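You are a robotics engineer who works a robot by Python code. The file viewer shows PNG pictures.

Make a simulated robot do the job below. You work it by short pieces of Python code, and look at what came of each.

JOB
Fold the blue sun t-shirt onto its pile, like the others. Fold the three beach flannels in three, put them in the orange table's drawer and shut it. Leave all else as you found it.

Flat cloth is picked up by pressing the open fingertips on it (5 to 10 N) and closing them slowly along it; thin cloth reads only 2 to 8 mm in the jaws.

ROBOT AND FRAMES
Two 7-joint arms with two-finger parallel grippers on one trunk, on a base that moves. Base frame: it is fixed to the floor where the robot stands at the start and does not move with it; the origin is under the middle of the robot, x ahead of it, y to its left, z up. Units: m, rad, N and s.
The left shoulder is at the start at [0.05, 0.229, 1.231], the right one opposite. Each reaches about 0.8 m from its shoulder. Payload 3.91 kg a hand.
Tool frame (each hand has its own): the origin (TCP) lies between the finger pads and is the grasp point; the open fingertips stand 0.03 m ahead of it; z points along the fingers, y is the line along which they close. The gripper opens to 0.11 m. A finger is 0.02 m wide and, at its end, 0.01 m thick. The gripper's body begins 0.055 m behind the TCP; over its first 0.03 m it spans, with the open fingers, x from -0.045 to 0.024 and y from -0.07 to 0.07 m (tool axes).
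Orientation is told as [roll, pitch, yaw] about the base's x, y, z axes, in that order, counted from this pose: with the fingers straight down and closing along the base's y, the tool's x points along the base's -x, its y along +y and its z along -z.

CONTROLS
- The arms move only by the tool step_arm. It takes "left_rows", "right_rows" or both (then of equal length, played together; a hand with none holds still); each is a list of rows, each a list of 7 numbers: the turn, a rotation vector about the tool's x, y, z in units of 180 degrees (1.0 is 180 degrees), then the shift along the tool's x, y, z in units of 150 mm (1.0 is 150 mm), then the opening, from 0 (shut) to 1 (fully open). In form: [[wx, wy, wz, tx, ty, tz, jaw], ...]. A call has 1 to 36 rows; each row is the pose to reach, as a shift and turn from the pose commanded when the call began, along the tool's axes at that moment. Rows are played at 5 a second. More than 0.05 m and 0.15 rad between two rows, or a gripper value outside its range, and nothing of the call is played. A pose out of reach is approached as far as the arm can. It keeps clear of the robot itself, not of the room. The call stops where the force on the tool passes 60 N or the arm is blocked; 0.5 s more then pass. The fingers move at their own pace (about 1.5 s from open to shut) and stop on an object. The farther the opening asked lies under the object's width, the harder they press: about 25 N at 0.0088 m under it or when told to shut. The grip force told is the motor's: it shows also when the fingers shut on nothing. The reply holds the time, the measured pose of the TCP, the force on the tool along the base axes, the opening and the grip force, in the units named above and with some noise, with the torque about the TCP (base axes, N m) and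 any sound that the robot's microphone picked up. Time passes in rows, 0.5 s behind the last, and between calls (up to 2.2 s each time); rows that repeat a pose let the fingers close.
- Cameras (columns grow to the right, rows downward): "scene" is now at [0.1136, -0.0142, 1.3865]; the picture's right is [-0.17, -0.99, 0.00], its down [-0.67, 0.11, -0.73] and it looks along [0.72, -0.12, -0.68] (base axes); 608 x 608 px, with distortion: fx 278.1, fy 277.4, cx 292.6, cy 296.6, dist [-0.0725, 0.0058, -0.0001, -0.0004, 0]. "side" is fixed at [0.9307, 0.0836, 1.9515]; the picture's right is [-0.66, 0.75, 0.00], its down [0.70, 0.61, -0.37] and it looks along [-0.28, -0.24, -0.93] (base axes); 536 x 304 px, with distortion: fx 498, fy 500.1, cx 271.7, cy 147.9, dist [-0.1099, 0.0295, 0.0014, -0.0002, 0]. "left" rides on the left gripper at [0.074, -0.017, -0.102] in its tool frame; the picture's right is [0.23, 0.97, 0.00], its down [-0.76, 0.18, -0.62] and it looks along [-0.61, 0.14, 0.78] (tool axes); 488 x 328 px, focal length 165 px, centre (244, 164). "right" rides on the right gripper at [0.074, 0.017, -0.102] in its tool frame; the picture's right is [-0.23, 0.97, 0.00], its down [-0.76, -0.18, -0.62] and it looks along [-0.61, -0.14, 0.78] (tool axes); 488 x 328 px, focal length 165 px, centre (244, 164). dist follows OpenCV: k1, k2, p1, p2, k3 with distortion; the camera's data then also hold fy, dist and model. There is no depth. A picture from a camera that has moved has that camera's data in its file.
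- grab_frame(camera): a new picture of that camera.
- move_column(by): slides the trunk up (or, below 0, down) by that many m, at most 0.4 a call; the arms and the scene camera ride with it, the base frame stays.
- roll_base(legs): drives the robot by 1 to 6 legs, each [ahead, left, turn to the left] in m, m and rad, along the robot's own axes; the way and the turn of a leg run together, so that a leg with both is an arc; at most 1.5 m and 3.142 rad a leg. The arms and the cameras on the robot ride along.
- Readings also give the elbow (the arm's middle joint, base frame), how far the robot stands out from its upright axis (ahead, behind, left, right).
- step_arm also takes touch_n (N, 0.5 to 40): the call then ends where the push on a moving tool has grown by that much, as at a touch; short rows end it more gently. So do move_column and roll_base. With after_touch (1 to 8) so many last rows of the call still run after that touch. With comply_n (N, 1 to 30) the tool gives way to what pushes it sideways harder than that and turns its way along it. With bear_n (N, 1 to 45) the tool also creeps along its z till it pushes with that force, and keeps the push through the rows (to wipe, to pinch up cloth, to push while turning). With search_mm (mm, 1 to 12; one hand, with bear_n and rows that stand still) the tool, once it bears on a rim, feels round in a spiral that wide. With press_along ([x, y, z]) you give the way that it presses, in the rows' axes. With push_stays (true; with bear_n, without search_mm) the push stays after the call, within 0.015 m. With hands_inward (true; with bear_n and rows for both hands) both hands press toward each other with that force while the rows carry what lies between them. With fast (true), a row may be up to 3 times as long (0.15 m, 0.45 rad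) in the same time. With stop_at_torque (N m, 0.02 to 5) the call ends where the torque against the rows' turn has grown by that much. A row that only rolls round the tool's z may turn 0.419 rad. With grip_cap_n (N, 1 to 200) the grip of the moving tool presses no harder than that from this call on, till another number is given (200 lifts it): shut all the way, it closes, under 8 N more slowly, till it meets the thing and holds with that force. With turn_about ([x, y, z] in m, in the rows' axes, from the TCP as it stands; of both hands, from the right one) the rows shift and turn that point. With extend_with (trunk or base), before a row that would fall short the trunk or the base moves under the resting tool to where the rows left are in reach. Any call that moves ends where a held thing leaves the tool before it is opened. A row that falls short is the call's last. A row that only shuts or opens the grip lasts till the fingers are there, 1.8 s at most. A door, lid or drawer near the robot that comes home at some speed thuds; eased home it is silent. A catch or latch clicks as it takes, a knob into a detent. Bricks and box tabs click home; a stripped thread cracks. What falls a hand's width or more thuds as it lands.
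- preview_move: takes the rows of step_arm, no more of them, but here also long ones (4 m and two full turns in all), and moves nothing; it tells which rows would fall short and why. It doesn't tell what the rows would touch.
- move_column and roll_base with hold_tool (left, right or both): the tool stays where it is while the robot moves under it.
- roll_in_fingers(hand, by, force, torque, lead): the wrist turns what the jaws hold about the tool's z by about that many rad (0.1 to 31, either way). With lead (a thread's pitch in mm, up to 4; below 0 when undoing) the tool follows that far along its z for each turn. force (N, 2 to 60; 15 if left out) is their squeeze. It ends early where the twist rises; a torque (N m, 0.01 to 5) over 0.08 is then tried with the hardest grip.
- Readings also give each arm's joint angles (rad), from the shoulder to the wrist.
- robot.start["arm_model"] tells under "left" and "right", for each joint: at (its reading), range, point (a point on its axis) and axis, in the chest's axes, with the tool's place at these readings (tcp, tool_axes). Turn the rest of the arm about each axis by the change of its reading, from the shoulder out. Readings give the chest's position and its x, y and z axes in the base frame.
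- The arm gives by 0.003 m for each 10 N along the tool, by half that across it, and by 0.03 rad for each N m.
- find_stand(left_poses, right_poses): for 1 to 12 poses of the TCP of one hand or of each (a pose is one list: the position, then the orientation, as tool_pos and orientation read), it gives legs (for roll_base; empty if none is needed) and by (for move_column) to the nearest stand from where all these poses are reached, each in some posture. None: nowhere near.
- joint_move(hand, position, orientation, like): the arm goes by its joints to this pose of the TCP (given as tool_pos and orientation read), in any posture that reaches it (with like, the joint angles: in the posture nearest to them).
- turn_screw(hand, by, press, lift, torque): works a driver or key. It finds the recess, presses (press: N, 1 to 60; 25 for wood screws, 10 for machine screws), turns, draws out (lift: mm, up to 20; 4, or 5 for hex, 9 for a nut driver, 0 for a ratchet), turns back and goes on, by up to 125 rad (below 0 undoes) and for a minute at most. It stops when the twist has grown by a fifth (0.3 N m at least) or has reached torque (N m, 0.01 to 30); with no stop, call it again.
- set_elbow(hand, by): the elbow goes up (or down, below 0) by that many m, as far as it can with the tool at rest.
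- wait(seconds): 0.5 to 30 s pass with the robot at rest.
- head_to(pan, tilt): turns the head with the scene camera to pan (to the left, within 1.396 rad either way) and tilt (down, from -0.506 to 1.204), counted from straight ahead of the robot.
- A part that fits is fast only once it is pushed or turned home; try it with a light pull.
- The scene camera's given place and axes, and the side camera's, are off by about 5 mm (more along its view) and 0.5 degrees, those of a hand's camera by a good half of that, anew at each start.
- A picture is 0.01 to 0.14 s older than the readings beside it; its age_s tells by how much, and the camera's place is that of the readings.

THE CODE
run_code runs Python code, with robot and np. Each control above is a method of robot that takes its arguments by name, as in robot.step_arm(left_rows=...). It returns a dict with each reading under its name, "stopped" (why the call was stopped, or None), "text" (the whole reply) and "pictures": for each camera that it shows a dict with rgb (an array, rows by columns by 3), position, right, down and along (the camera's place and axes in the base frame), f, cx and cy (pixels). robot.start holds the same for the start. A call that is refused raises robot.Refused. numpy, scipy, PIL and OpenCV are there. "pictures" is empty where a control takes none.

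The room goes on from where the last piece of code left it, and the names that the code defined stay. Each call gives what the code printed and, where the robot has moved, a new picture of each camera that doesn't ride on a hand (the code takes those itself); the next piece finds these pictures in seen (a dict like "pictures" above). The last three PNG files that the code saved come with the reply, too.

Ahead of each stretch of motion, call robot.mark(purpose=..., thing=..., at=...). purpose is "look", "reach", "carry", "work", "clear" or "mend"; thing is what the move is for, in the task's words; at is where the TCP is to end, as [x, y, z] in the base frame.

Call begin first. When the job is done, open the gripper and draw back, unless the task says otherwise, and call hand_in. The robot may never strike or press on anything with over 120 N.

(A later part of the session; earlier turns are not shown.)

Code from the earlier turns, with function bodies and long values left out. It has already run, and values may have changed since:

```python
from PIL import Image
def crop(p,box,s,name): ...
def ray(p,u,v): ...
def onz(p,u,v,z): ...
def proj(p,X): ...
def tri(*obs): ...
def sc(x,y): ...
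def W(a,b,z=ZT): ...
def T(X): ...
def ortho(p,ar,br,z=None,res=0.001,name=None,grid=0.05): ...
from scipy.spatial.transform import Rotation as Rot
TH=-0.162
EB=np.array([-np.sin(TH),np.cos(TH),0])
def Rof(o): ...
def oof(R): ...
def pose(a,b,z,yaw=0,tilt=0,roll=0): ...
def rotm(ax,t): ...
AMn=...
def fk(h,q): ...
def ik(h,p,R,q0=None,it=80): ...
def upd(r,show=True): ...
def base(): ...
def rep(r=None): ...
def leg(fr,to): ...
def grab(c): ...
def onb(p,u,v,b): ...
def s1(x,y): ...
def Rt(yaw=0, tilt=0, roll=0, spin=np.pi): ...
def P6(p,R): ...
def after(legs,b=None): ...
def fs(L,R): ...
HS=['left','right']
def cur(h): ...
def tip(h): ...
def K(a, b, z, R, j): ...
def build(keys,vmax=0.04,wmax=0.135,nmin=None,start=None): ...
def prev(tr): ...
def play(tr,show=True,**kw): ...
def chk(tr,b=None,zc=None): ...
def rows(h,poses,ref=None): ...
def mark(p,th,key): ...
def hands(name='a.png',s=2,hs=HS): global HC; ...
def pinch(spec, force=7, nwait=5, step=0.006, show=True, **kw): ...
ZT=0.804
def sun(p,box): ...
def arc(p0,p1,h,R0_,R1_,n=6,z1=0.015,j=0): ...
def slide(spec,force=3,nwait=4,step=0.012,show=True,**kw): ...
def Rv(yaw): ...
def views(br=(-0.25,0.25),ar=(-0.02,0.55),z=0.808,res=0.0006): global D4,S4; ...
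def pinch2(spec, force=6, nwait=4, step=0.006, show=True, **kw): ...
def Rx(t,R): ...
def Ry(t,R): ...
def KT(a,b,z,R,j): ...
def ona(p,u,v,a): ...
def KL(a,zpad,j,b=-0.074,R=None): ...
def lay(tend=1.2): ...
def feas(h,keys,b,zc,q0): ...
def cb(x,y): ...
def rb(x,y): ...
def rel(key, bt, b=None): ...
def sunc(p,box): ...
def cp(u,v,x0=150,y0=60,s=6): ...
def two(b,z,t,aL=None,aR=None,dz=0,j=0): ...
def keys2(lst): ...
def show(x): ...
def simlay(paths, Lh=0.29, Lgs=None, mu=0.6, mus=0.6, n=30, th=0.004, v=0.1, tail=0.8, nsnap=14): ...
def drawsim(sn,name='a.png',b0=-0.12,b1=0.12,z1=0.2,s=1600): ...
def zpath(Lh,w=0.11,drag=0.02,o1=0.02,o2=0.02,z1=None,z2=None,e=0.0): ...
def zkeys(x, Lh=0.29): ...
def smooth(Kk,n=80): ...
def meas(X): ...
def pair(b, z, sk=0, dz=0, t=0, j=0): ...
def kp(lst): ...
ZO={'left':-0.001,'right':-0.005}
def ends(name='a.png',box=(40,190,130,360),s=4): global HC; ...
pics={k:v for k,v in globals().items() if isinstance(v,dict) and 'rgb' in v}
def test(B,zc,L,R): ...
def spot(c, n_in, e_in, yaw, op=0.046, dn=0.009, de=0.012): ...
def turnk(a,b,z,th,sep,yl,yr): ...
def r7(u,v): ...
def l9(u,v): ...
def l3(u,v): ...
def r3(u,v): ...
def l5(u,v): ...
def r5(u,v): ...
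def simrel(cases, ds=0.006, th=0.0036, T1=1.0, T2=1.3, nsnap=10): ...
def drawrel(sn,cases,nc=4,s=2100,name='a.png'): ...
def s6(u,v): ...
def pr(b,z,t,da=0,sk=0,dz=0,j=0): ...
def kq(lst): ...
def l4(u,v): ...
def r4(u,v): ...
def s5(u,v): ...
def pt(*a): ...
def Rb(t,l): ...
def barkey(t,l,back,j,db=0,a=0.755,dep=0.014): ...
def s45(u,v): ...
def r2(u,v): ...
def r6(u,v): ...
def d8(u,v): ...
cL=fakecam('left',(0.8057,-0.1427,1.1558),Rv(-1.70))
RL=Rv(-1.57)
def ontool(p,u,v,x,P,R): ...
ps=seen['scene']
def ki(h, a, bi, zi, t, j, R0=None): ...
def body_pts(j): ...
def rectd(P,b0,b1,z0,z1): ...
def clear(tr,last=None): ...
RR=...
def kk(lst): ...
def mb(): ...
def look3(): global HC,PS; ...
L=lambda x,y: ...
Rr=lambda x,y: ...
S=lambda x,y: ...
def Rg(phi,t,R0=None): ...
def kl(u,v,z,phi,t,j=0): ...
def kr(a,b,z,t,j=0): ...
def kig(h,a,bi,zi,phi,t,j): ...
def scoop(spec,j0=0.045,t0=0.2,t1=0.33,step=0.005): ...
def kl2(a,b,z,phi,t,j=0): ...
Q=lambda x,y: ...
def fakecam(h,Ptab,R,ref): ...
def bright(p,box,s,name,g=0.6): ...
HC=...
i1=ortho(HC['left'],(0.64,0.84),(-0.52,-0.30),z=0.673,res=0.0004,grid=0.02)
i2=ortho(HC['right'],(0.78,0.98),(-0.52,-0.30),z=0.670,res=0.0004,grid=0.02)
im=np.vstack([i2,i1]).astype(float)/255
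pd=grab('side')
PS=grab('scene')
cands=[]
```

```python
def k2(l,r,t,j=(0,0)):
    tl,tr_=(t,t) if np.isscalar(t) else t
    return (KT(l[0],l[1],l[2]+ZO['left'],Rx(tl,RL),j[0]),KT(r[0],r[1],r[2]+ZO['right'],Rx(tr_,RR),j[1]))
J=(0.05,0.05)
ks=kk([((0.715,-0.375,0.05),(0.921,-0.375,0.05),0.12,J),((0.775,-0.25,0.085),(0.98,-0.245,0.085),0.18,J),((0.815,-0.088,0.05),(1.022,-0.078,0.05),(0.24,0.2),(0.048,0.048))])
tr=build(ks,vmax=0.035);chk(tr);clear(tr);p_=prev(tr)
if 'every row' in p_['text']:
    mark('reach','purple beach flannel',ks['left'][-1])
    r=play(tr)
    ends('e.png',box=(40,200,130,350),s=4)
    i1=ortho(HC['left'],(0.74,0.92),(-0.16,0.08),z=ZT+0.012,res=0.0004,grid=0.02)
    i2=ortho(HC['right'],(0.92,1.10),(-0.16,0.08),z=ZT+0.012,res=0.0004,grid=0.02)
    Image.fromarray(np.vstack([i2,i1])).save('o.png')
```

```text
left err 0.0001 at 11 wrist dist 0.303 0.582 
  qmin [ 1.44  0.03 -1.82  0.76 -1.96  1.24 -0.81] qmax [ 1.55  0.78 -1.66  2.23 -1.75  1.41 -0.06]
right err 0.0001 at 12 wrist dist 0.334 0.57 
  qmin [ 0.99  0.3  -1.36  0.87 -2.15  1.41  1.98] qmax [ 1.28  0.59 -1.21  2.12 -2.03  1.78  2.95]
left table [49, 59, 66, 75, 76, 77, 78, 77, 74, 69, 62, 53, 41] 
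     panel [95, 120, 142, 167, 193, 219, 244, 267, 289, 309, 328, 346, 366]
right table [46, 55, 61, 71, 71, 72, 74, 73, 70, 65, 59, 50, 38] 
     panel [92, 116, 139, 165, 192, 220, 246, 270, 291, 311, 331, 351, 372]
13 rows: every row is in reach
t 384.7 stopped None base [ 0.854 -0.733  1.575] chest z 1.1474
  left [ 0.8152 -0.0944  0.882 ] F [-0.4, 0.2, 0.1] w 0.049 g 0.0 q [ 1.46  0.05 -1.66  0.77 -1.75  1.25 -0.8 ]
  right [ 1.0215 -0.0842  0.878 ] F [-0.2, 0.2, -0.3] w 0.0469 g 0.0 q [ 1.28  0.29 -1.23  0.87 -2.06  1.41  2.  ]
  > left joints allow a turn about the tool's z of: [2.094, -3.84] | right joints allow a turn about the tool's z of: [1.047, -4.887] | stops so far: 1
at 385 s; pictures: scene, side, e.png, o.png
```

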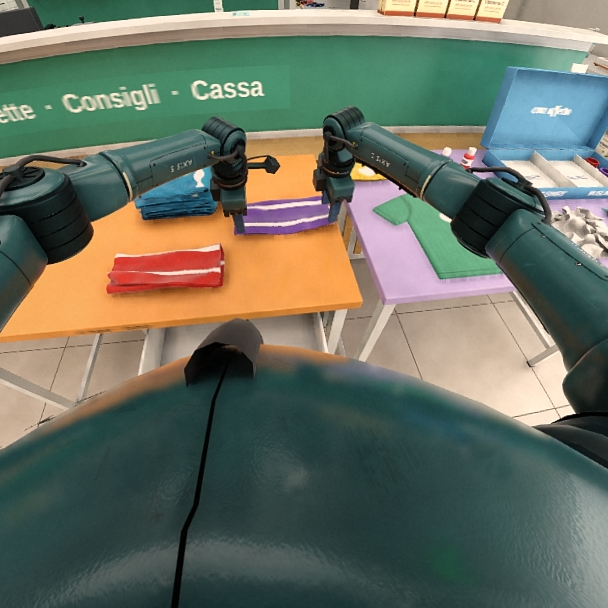

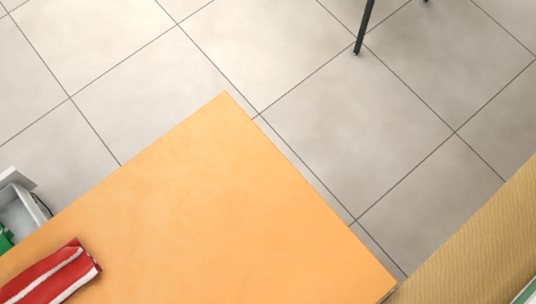

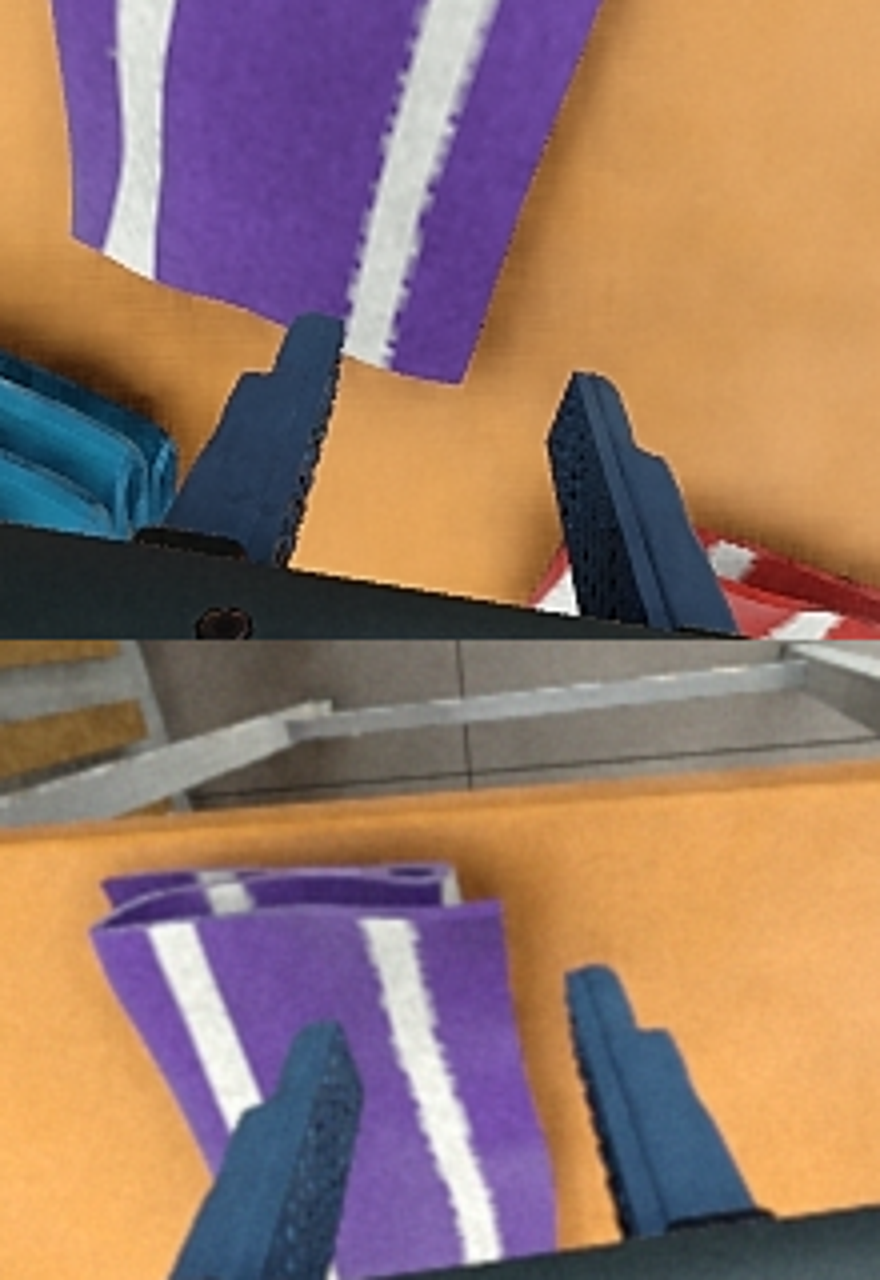

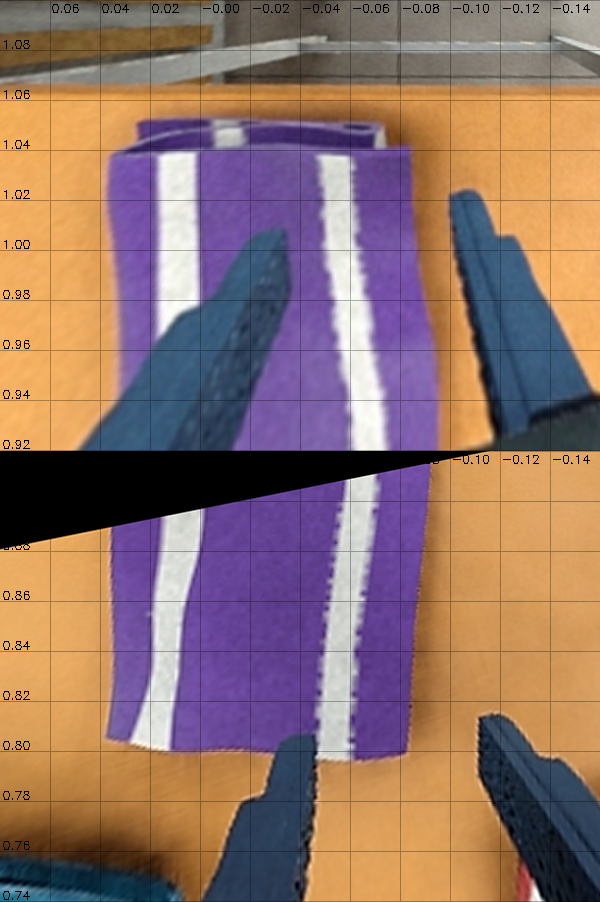

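```python
crop(PS,(225,188,345,245),8,'s.png')
crop(ps,(225,188,345,245),8,'s2.png')
crop(HC['right'],(145,85,275,135),8,'r.png')
for z in (0.008,0.015): print(z,[T(onz(PS,225+x/8,188+y/8,ZT+z)).round(3) for x,y in[(80,378),(120,380)]])
```

```text
0.008 [array([ 0.785, -0.081,  0.812]), array([ 0.798, -0.084,  0.812])]
0.015 [array([ 0.787, -0.09 ,  0.819]), array([ 0.799, -0.092,  0.819])]
at 385 s; pictures: s.png, s2.png, r.png
```

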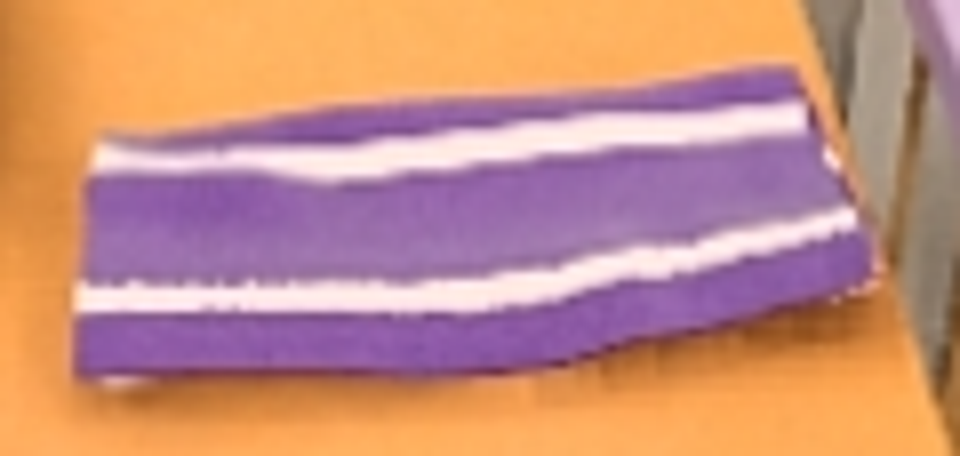

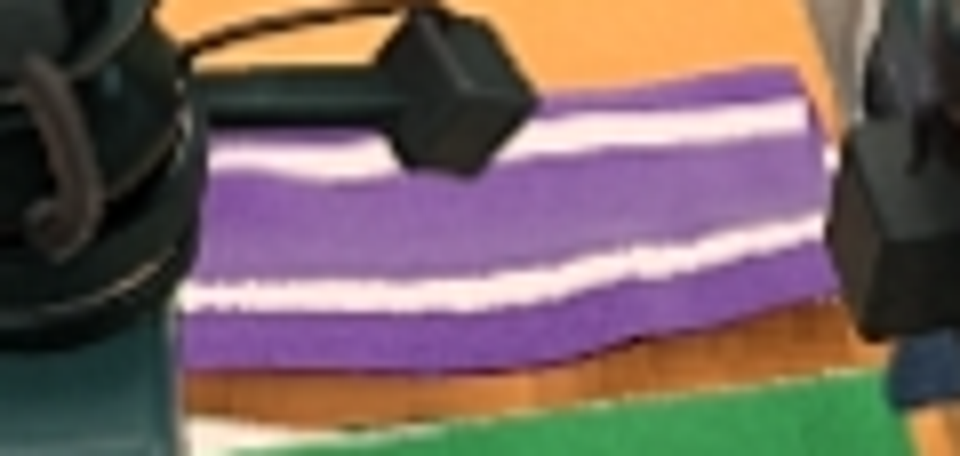

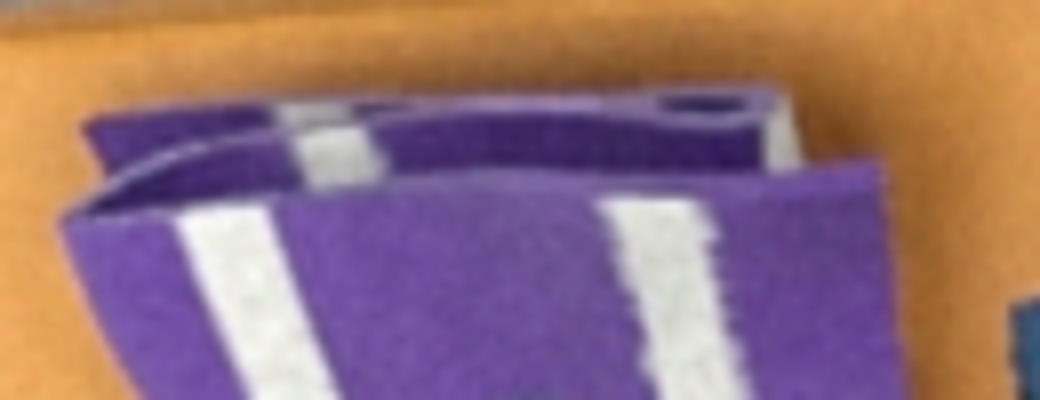

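```python
def kig(h,a,bi,zi,phi,t,j):
    R=Rg(phi,t);y=R[:,1]*np.sign(R[:,1]@EB)
    return (W(a,bi,ZT+zi+ZO[h])-y*j/2,R,j)
SP={'left':(0.829,-0.039,0.0108,0.0),'right':(1.016,-0.041,0.0098,0.12)}
j0,t0=0.056,0.175
down={h:[kig(h,a,b,0.03,ph,t0+0.02,j0),kig(h,a,b,z,ph,t0,j0)] for h,(a,b,z,ph) in SP.items()}
tr=build(down,vmax=[0.02,0.01]);sc=scoop(SP,j0=j0,t0=t0,t1=0.38)
al={h:tr[h]+sc[h] for h in tr};chk(al);p_=prev(al)
```

```text
left err 0.0128 at 3 wrist dist 0.605 0.626 
  qmin [ 1.35 -0.31 -1.83  0.07 -1.71  1.   -1.12] qmax [ 1.42 -0.13 -1.63  0.42 -1.53  1.23 -0.98]
right err 0.0002 at 7 wrist dist 0.57 0.592 
  qmin [ 1.19  0.2  -1.24  0.63 -2.14  1.14  1.86] qmax [ 1.27  0.31 -1.22  0.87 -2.04  1.37  2.01]
16 rows: left hand would fall short: row 2, 3, 4, 5, 6, 7, 8, 9 (row 2: the arm is stretched; short by 0.005 m and 0.0 rad; another posture of the arm reaches the last pose; with extend_with the robot looks for a place from which the rows are in reach)
at 385 s; pictures: scene, side
```

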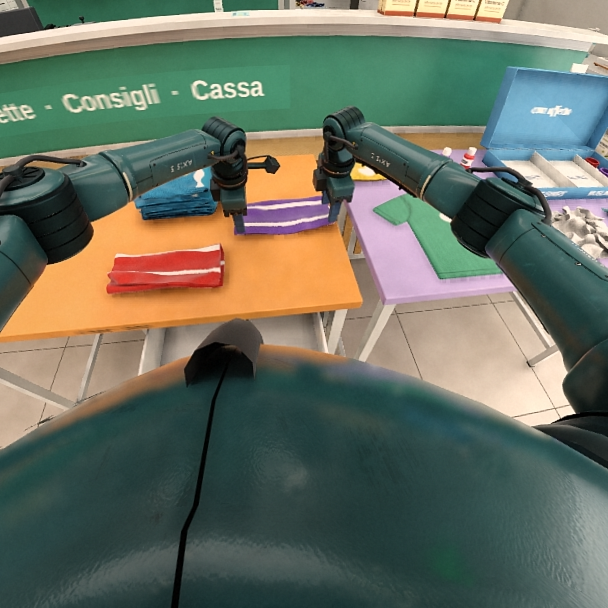

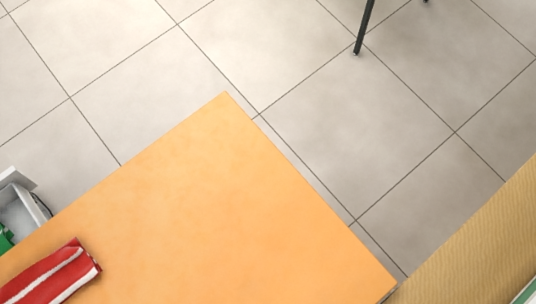

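```python
def wd(tr,b,zc=1.147):
    C=W(b[0],b[1],zc);Rc=Rot.from_euler('z',b[2]+TH).as_matrix()
    return {h:round(max(np.linalg.norm(Rc.T@(p-C)-0.19*(Rc.T@R)[:,2]-AMn[h]['pt'][1]) for p,R,j in tr[h]),3) for h in tr}
SP={'left':(0.826,-0.040,0.011,0.0),'right':(1.018,-0.042,0.010,0.12)}
j0,t0=0.054,0.185
down={h:[kig(h,a,b,0.03,ph,t0+0.02,j0),kig(h,a,b,z,ph,t0,j0)] for h,(a,b,z,ph) in SP.items()}
tr=build(down,vmax=[0.02,0.01]);sc=scoop(SP,j0=j0,t0=t0,t1=0.38)
al={h:tr[h]+sc[h] for h in tr}
b0=base();print(b0,wd(al,b0))
for da in(0,0.03,0.05,0.07):
    for dh in(0,-0.02,-0.04,-0.06): print(da,dh,wd(al,b0+[da,0,dh]))
```

```text
[ 0.85440575 -0.73290337  1.575     ] {'left': np.float64(0.623), 'right': np.float64(0.59)}
0 0 {'left': np.float64(0.623), 'right': np.float64(0.59)}
0 -0.02 {'left': np.float64(0.618), 'right': np.float64(0.595)}
0 -0.04 {'left': np.float64(0.614), 'right': np.float64(0.599)}
0 -0.06 {'left': np.float64(0.609), 'right': np.float64(0.604)}
0.03 0 {'left': np.float64(0.614), 'right': np.float64(0.594)}
0.03 -0.02 {'left': np.float64(0.609), 'right': np.float64(0.598)}
0.03 -0.04 {'left': np.float64(0.605), 'right': np.float64(0.603)}
0.03 -0.06 {'left': np.float64(0.6), 'right': np.float64(0.607)}
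0.05 0 {'left': np.float64(0.609), 'right': np.float64(0.597)}
0.05 -0.02 {'left': np.float64(0.604), 'right': np.float64(0.602)}
0.05 -0.04 {'left': np.float64(0.599), 'right': np.float64(0.606)}
0.05 -0.06 {'left': np.float64(0.595), 'right': np.float64(0.611)}
0.07 0 {'left': np.float64(0.604), 'right': np.float64(0.601)}
0.07 -0.02 {'left': np.float64(0.599), 'right': np.float64(0.605)}
0.07 -0.04 {'left': np.float64(0.595), 'right': np.float64(0.61)}
0.07 -0.06 {'left': np.float64(0.59), 'right': np.float64(0.615)}
at 385 s; pictures: none, as the robot has not moved
```

```python
mark('reach','purple beach flannel',down['left'][-1])
b0=base()
r=upd(robot.roll_base(legs=[leg(b0,(b0[0]+0.062,b0[1],b0[2]-0.01))],hold_tool='both'))
tr=build(down,vmax=[0.02,0.01]);al={h:tr[h]+sc[h] for h in tr};chk(al);p_=prev(al)
HC={h:grab(h) for h in HS}
i1=ortho(HC['left'],(0.76,0.88),(-0.14,0.06),z=ZT+0.014,res=0.0003,grid=0.02)
i2=ortho(HC['right'],(0.96,1.08),(-0.14,0.06),z=ZT+0.010,res=0.0003,grid=0.02)
Image.fromarray(np.vstack([i2,i1])).save('o.png')
```

```text
t 386.7 stopped None base [ 0.918 -0.734  1.559] chest z 1.1472
  left [ 0.8152 -0.0945  0.8823] F [-0.1, 0.4, 0.1] w 0.049 g 0.0 q [ 1.47  0.25 -1.66  0.95 -1.75  1.24 -0.82]
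  right [ 1.0212 -0.084   0.8782] F [-0.1, 0.3, -0.3] w 0.0469 g 0.0 q [ 1.31  0.11 -1.25  0.74 -2.07  1.4   2.03]
  > stops so far: 1
left err 0.0002 at 5 wrist dist 0.582 0.602 
  qmin [ 1.38  0.02 -1.71  0.48 -1.84  1.03 -1.07] qmax [ 1.44  0.15 -1.64  0.75 -1.69  1.22 -0.84]
right err 0.0002 at 5 wrist dist 0.584 0.604 
  qmin [ 1.22 -0.01 -1.28  0.44 -2.16  1.13  1.88] qmax [ 1.3   0.13 -1.24  0.73 -2.05  1.35  2.06]
15 rows: every row is in reach
at 387 s; pictures: scene, side, o.png
```

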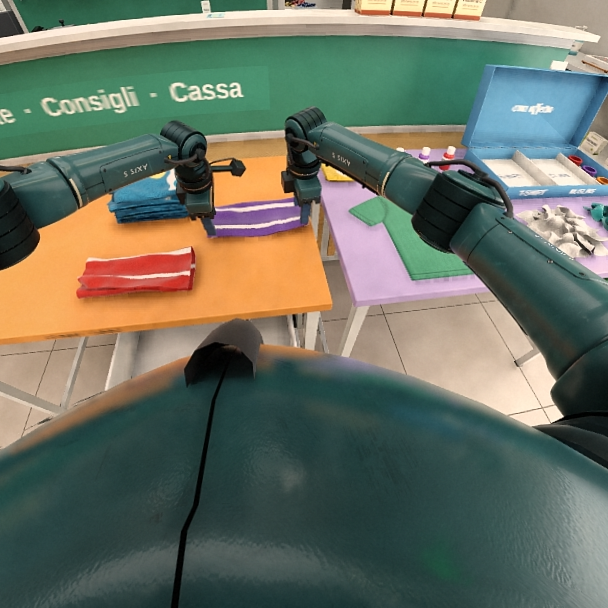

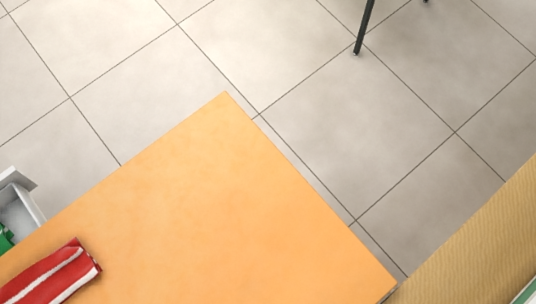

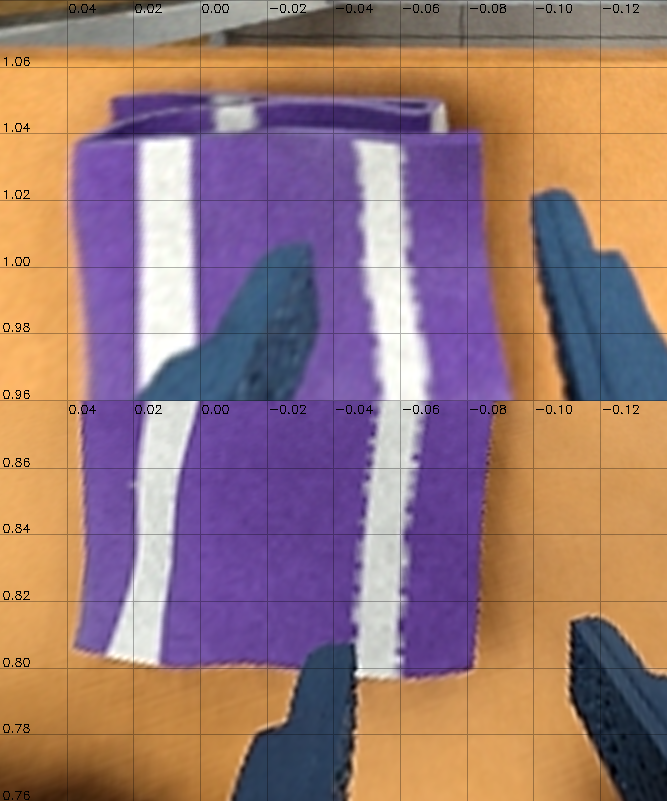

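```python
SP={'left':(0.828,-0.039,0.011,0.0),'right':(1.018,-0.041,0.010,0.10)}
down={h:[kig(h,a,b,0.03,ph,t0+0.02,j0),kig(h,a,b,z,ph,t0,j0)] for h,(a,b,z,ph) in SP.items()}
tr=build(down,vmax=[0.02,0.01]);p_=prev(tr)
mark('reach','purple beach flannel',down['left'][-1])
r=play(tr)
ends('e.png',box=(70,200,150,330),s=5)
```

```text
4 rows: every row is in reach
t 387.9 stopped None base [ 0.919 -0.734  1.559] chest z 1.1472
  left [ 0.8281 -0.0717  0.8386] F [-0.2, 0.5, 0.4] w 0.0541 g 0.1 q [ 1.38  0.01 -1.64  0.48 -1.7   1.2  -1.06]
  right [ 1.0212 -0.0729  0.8342] F [-0.4, 0.0, 0.0] w 0.0541 g 0.1 q [ 1.28 -0.01 -1.24  0.44 -2.05  1.27  1.9 ]
  > left joints allow a turn about the tool's z of: [1.92, -4.014] | right joints allow a turn about the tool's z of: [1.047, -4.887] | stops so far: 1
at 388 s; pictures: scene, side, e.png
```

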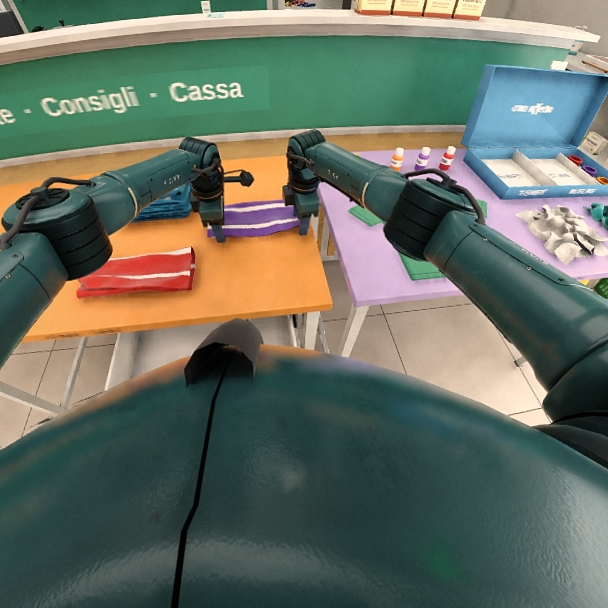

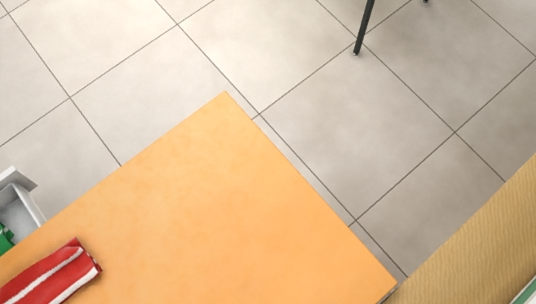

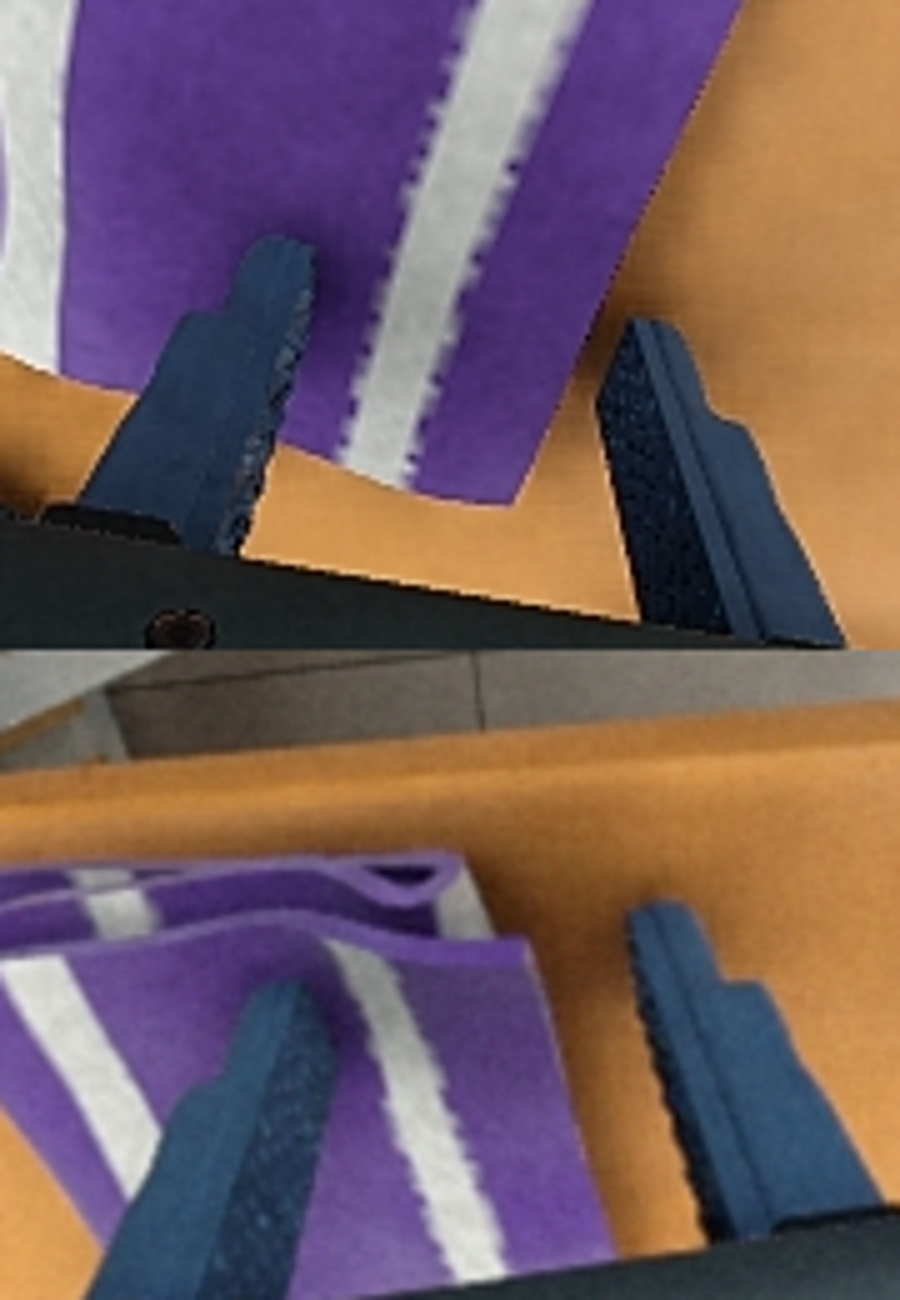

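```python
SP={'left':(0.828,-0.039,0.0094,0.0),'right':(1.018,-0.041,0.008,0.10)}
sc=scoop(SP,j0=0.054,t0=0.18,t1=0.38,step=0.0055);p_=prev(sc)
robot.mark(purpose='reach',thing='purple beach flannel',at=[float(x) for x in sc['left'][-1][0]])
r=play(sc)
ends('e.png',box=(70,200,150,330),s=5)
PS=grab('scene');crop(PS,(190,185,330,260),7,'s.png')
```

```text
11 rows: every row is in reach
t 390.7 stopped None base [ 0.919 -0.734  1.559] chest z 1.1474
  left [ 0.8285 -0.0549  0.8402] F [-0.5, -0.5, 3.4] w 0.0146 g 16.0 q [ 1.38  0.11 -1.7   0.7  -1.83  1.03 -0.86]
  right [ 1.0195 -0.0572  0.8332] F [-0.5, -0.7, 1.8] w 0.0129 g 24.9 q [ 1.23  0.11 -1.29  0.7  -2.16  1.13  2.07]
  > left joints allow a turn about the tool's z of: [2.094, -3.84] | right joints allow a turn about the tool's z of: [1.047, -5.061] | stops so far: 1
at 391 s; pictures: scene, side, e.png, s.png
```

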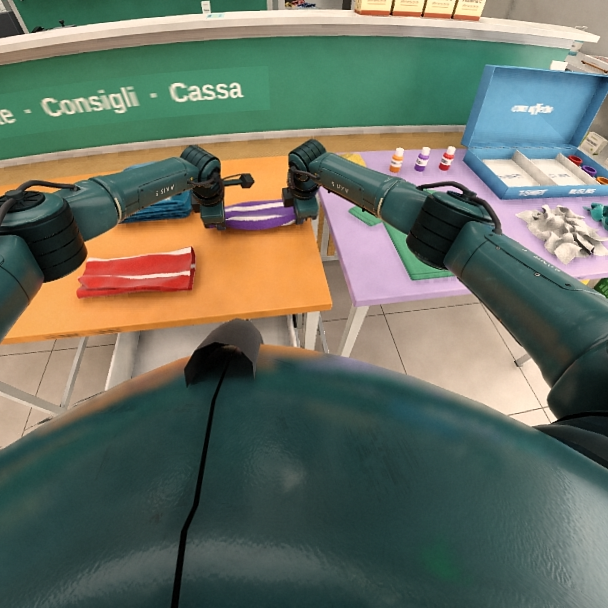

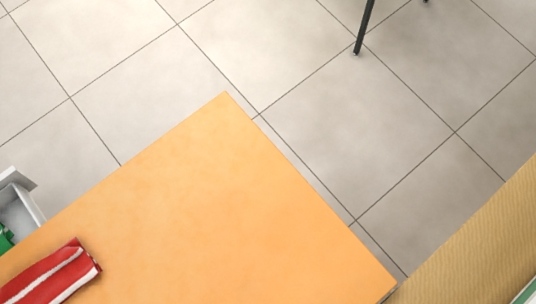

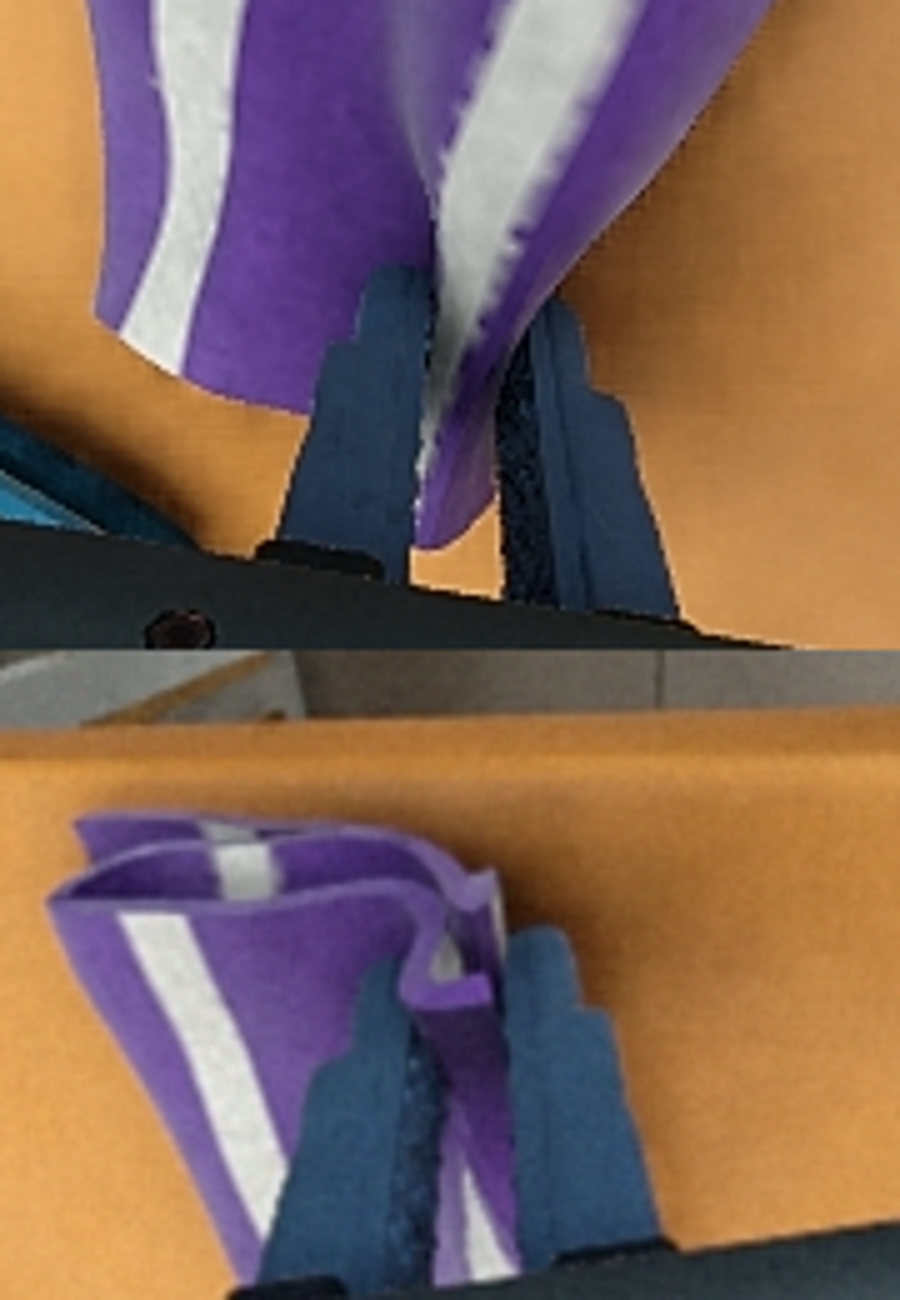

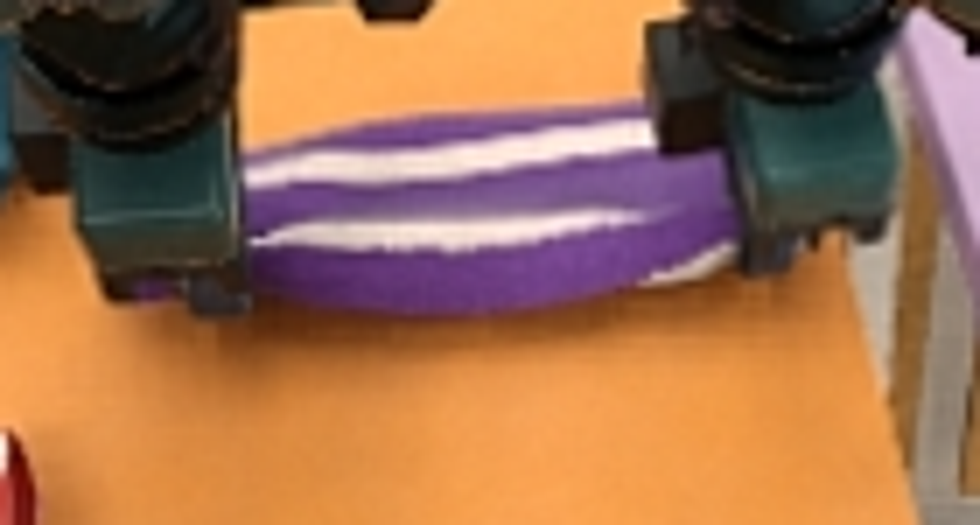

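```python
r=upd(robot.grab_frame(camera='left'))
HC['left']=r['pictures']['left'];bright(HC['left'],(190,70,320,200),7,'l.png',0.7)
HC['right']=grab('right');bright(HC['right'],(190,90,300,190),8,'r.png',0.7)
crop(PS,(195,205,245,240),16,'s.png')
```

```text
t 390.7 stopped None base [ 0.919 -0.734  1.559] chest z 1.1474
  left [ 0.8285 -0.0549  0.8402] F [-0.5, -0.5, 3.4] w 0.0146 g 16.0 q [ 1.38  0.11 -1.7   0.7  -1.83  1.03 -0.86]
  right [ 1.0195 -0.0572  0.8332] F [-0.5, -0.7, 1.8] w 0.0129 g 24.9 q [ 1.23  0.11 -1.29  0.7  -2.16  1.13  2.07]
  > taken
at 391 s; pictures: l.png, r.png, s.png
```

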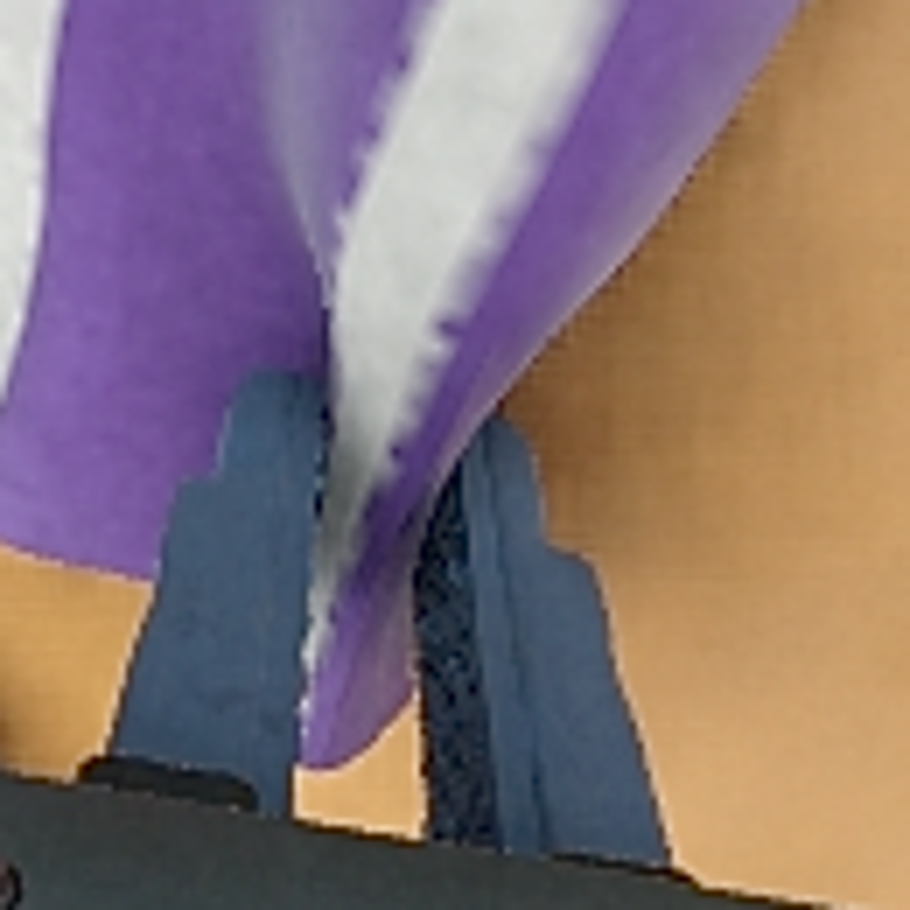

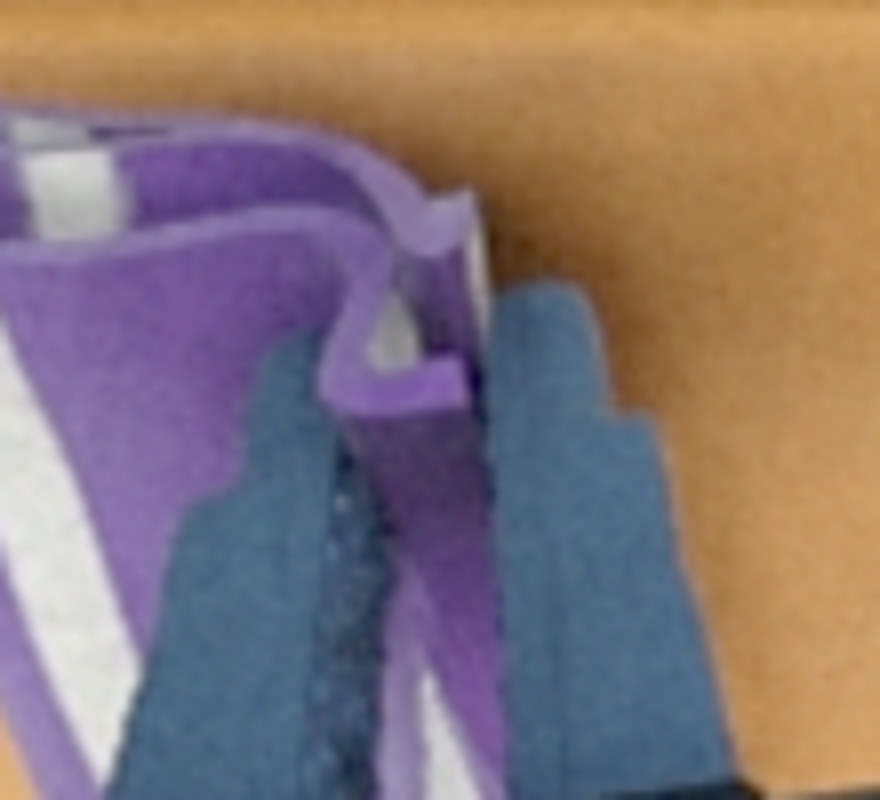

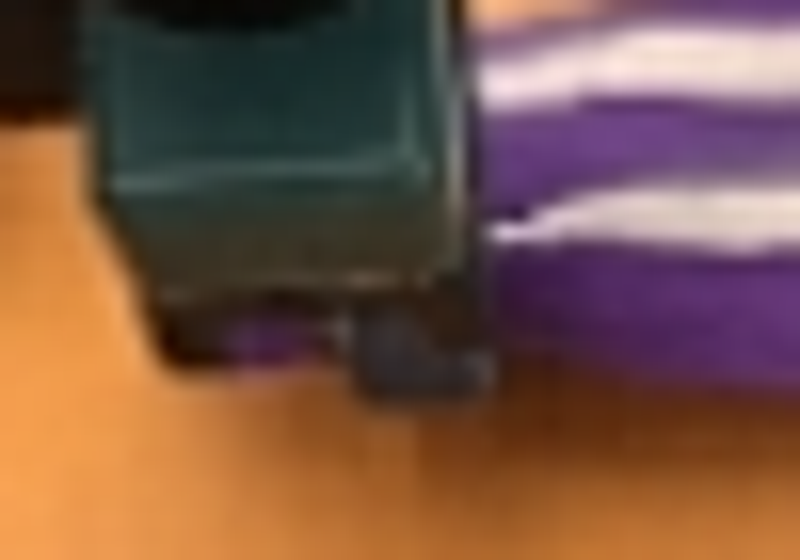

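```python
def regrip(h,a,b,z,phi,js=(0.019,0.024,0.02,0.016,0.012,0.006,0,0),t=0.38):
    o=[]
    for j in js:
        jg=max(j,0.011);tt=min(t,np.arcsin(0.0118/(jg+0.01)))
        k=kig(h,a,b,z,phi,tt,jg);o.append((k[0]-0.03*k[1][:,2],k[1],j))
    return o
tr={'right':regrip('right',1.018,-0.041,0.0085,0.10)}
p_=prev(tr)
robot.mark(purpose='mend',thing='purple beach flannel',at=[float(x) for x in tr['right'][-1][0]])
r=play(tr)
HC={h:grab(h) for h in HS};bright(HC['left'],(190,70,320,200),7,'l.png',0.7);bright(HC['right'],(190,90,300,190),8,'r.png',0.7)
```

```text
8 rows: every row is in reach
t 393.6 stopped None base [ 0.919 -0.734  1.559] chest z 1.1474
  left [ 0.8284 -0.0548  0.8402] F [-0.5, -0.4, 3.3] w 0.0146 g 16.1 q [ 1.38  0.11 -1.7   0.7  -1.83  1.03 -0.86]
  right [ 1.0196 -0.0572  0.8325] F [-0.4, -0.4, 1.3] w 0.0133 g 24.2 q [ 1.23  0.1  -1.28  0.69 -2.15  1.12  2.07]
  > right joints allow a turn about the tool's z of: [1.047, -5.061] | stops so far: 1
at 394 s; pictures: scene, side, l.png, r.png
```

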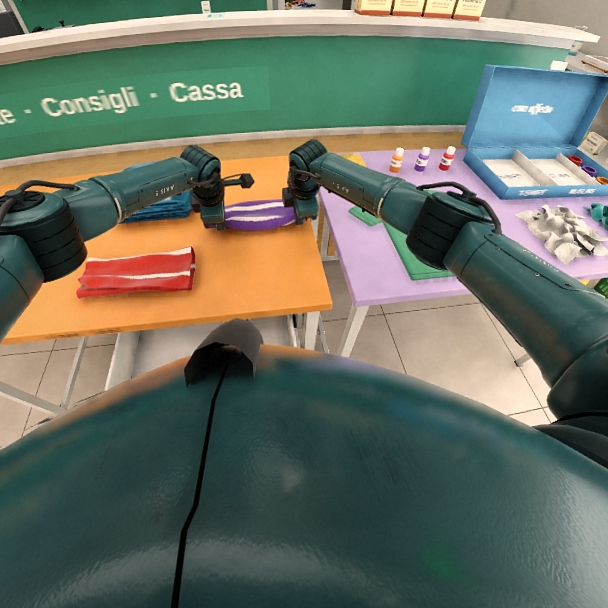

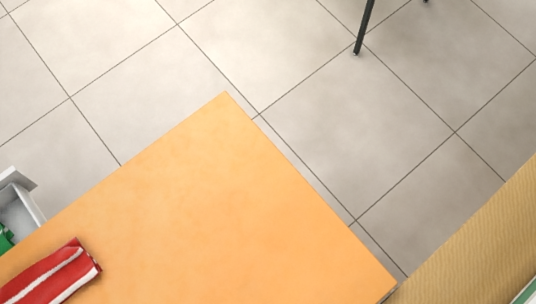

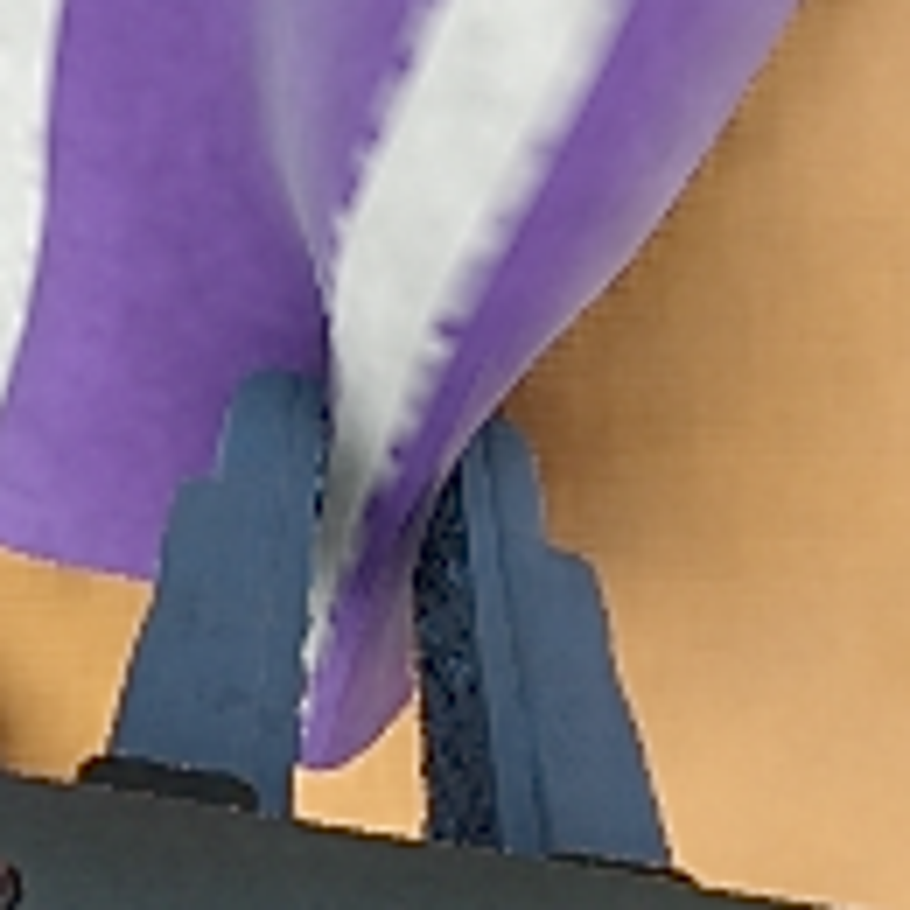

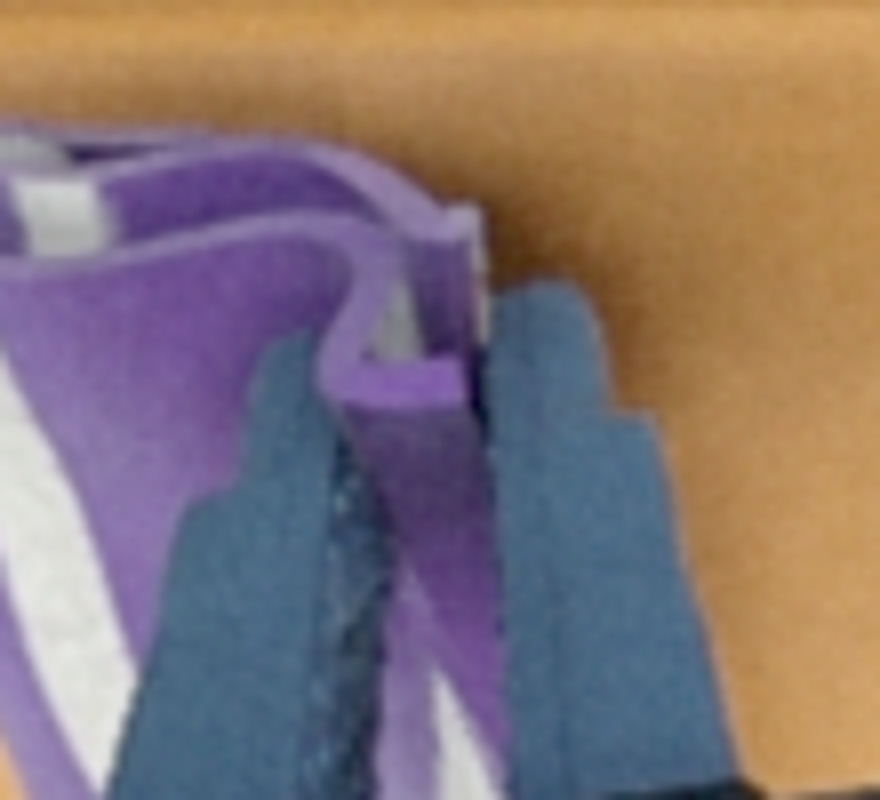

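```python
print(tip('left').round(4),tip('right').round(4))
def kg(h,a,b,z,phi,t,j=0): return KT(a,b,z+ZO[h],Rg(phi,t),j)
ks={'left':[kg('left',0.8285,-0.044,0.04,0,0.36)],'right':[kg('right',1.018,-0.036,0.038,0.1,0.36)]}
tr=build(ks,vmax=0.01);p_=prev(tr)
mark('mend','purple beach flannel',ks['right'][-1])
r=play(tr)
HC={h:grab(h) for h in HS};bright(HC['left'],(170,30,350,200),5,'l.png',0.7);bright(HC['right'],(170,80,320,200),6,'r.png',0.7)
PS=grab('scene');crop(PS,(190,180,330,255),7,'s.png')
```

```text
[ 0.8283 -0.0437  0.8123] [ 1.0185 -0.0462  0.8046]
4 rows: every row is in reach
t 394.7 stopped None base [ 0.919 -0.734  1.559] chest z 1.1471
  left [ 0.8279 -0.0546  0.8695] F [0.0, 0.5, -0.4] w 0.0122 g 24.7 q [ 1.44  0.13 -1.68  0.73 -1.8   1.1  -0.88]
  right [ 1.0195 -0.0466  0.8638] F [-0.3, 0.2, -0.6] w 0.0129 g 23.6 q [ 1.29  0.07 -1.25  0.61 -2.11  1.18  2.01]
  > left joints allow a turn about the tool's z of: [2.094, -3.84] | right joints allow a turn about the tool's z of: [1.047, -5.061] | stops so far: 1
at 395 s; pictures: scene, side, l.png, r.png, s.png
```

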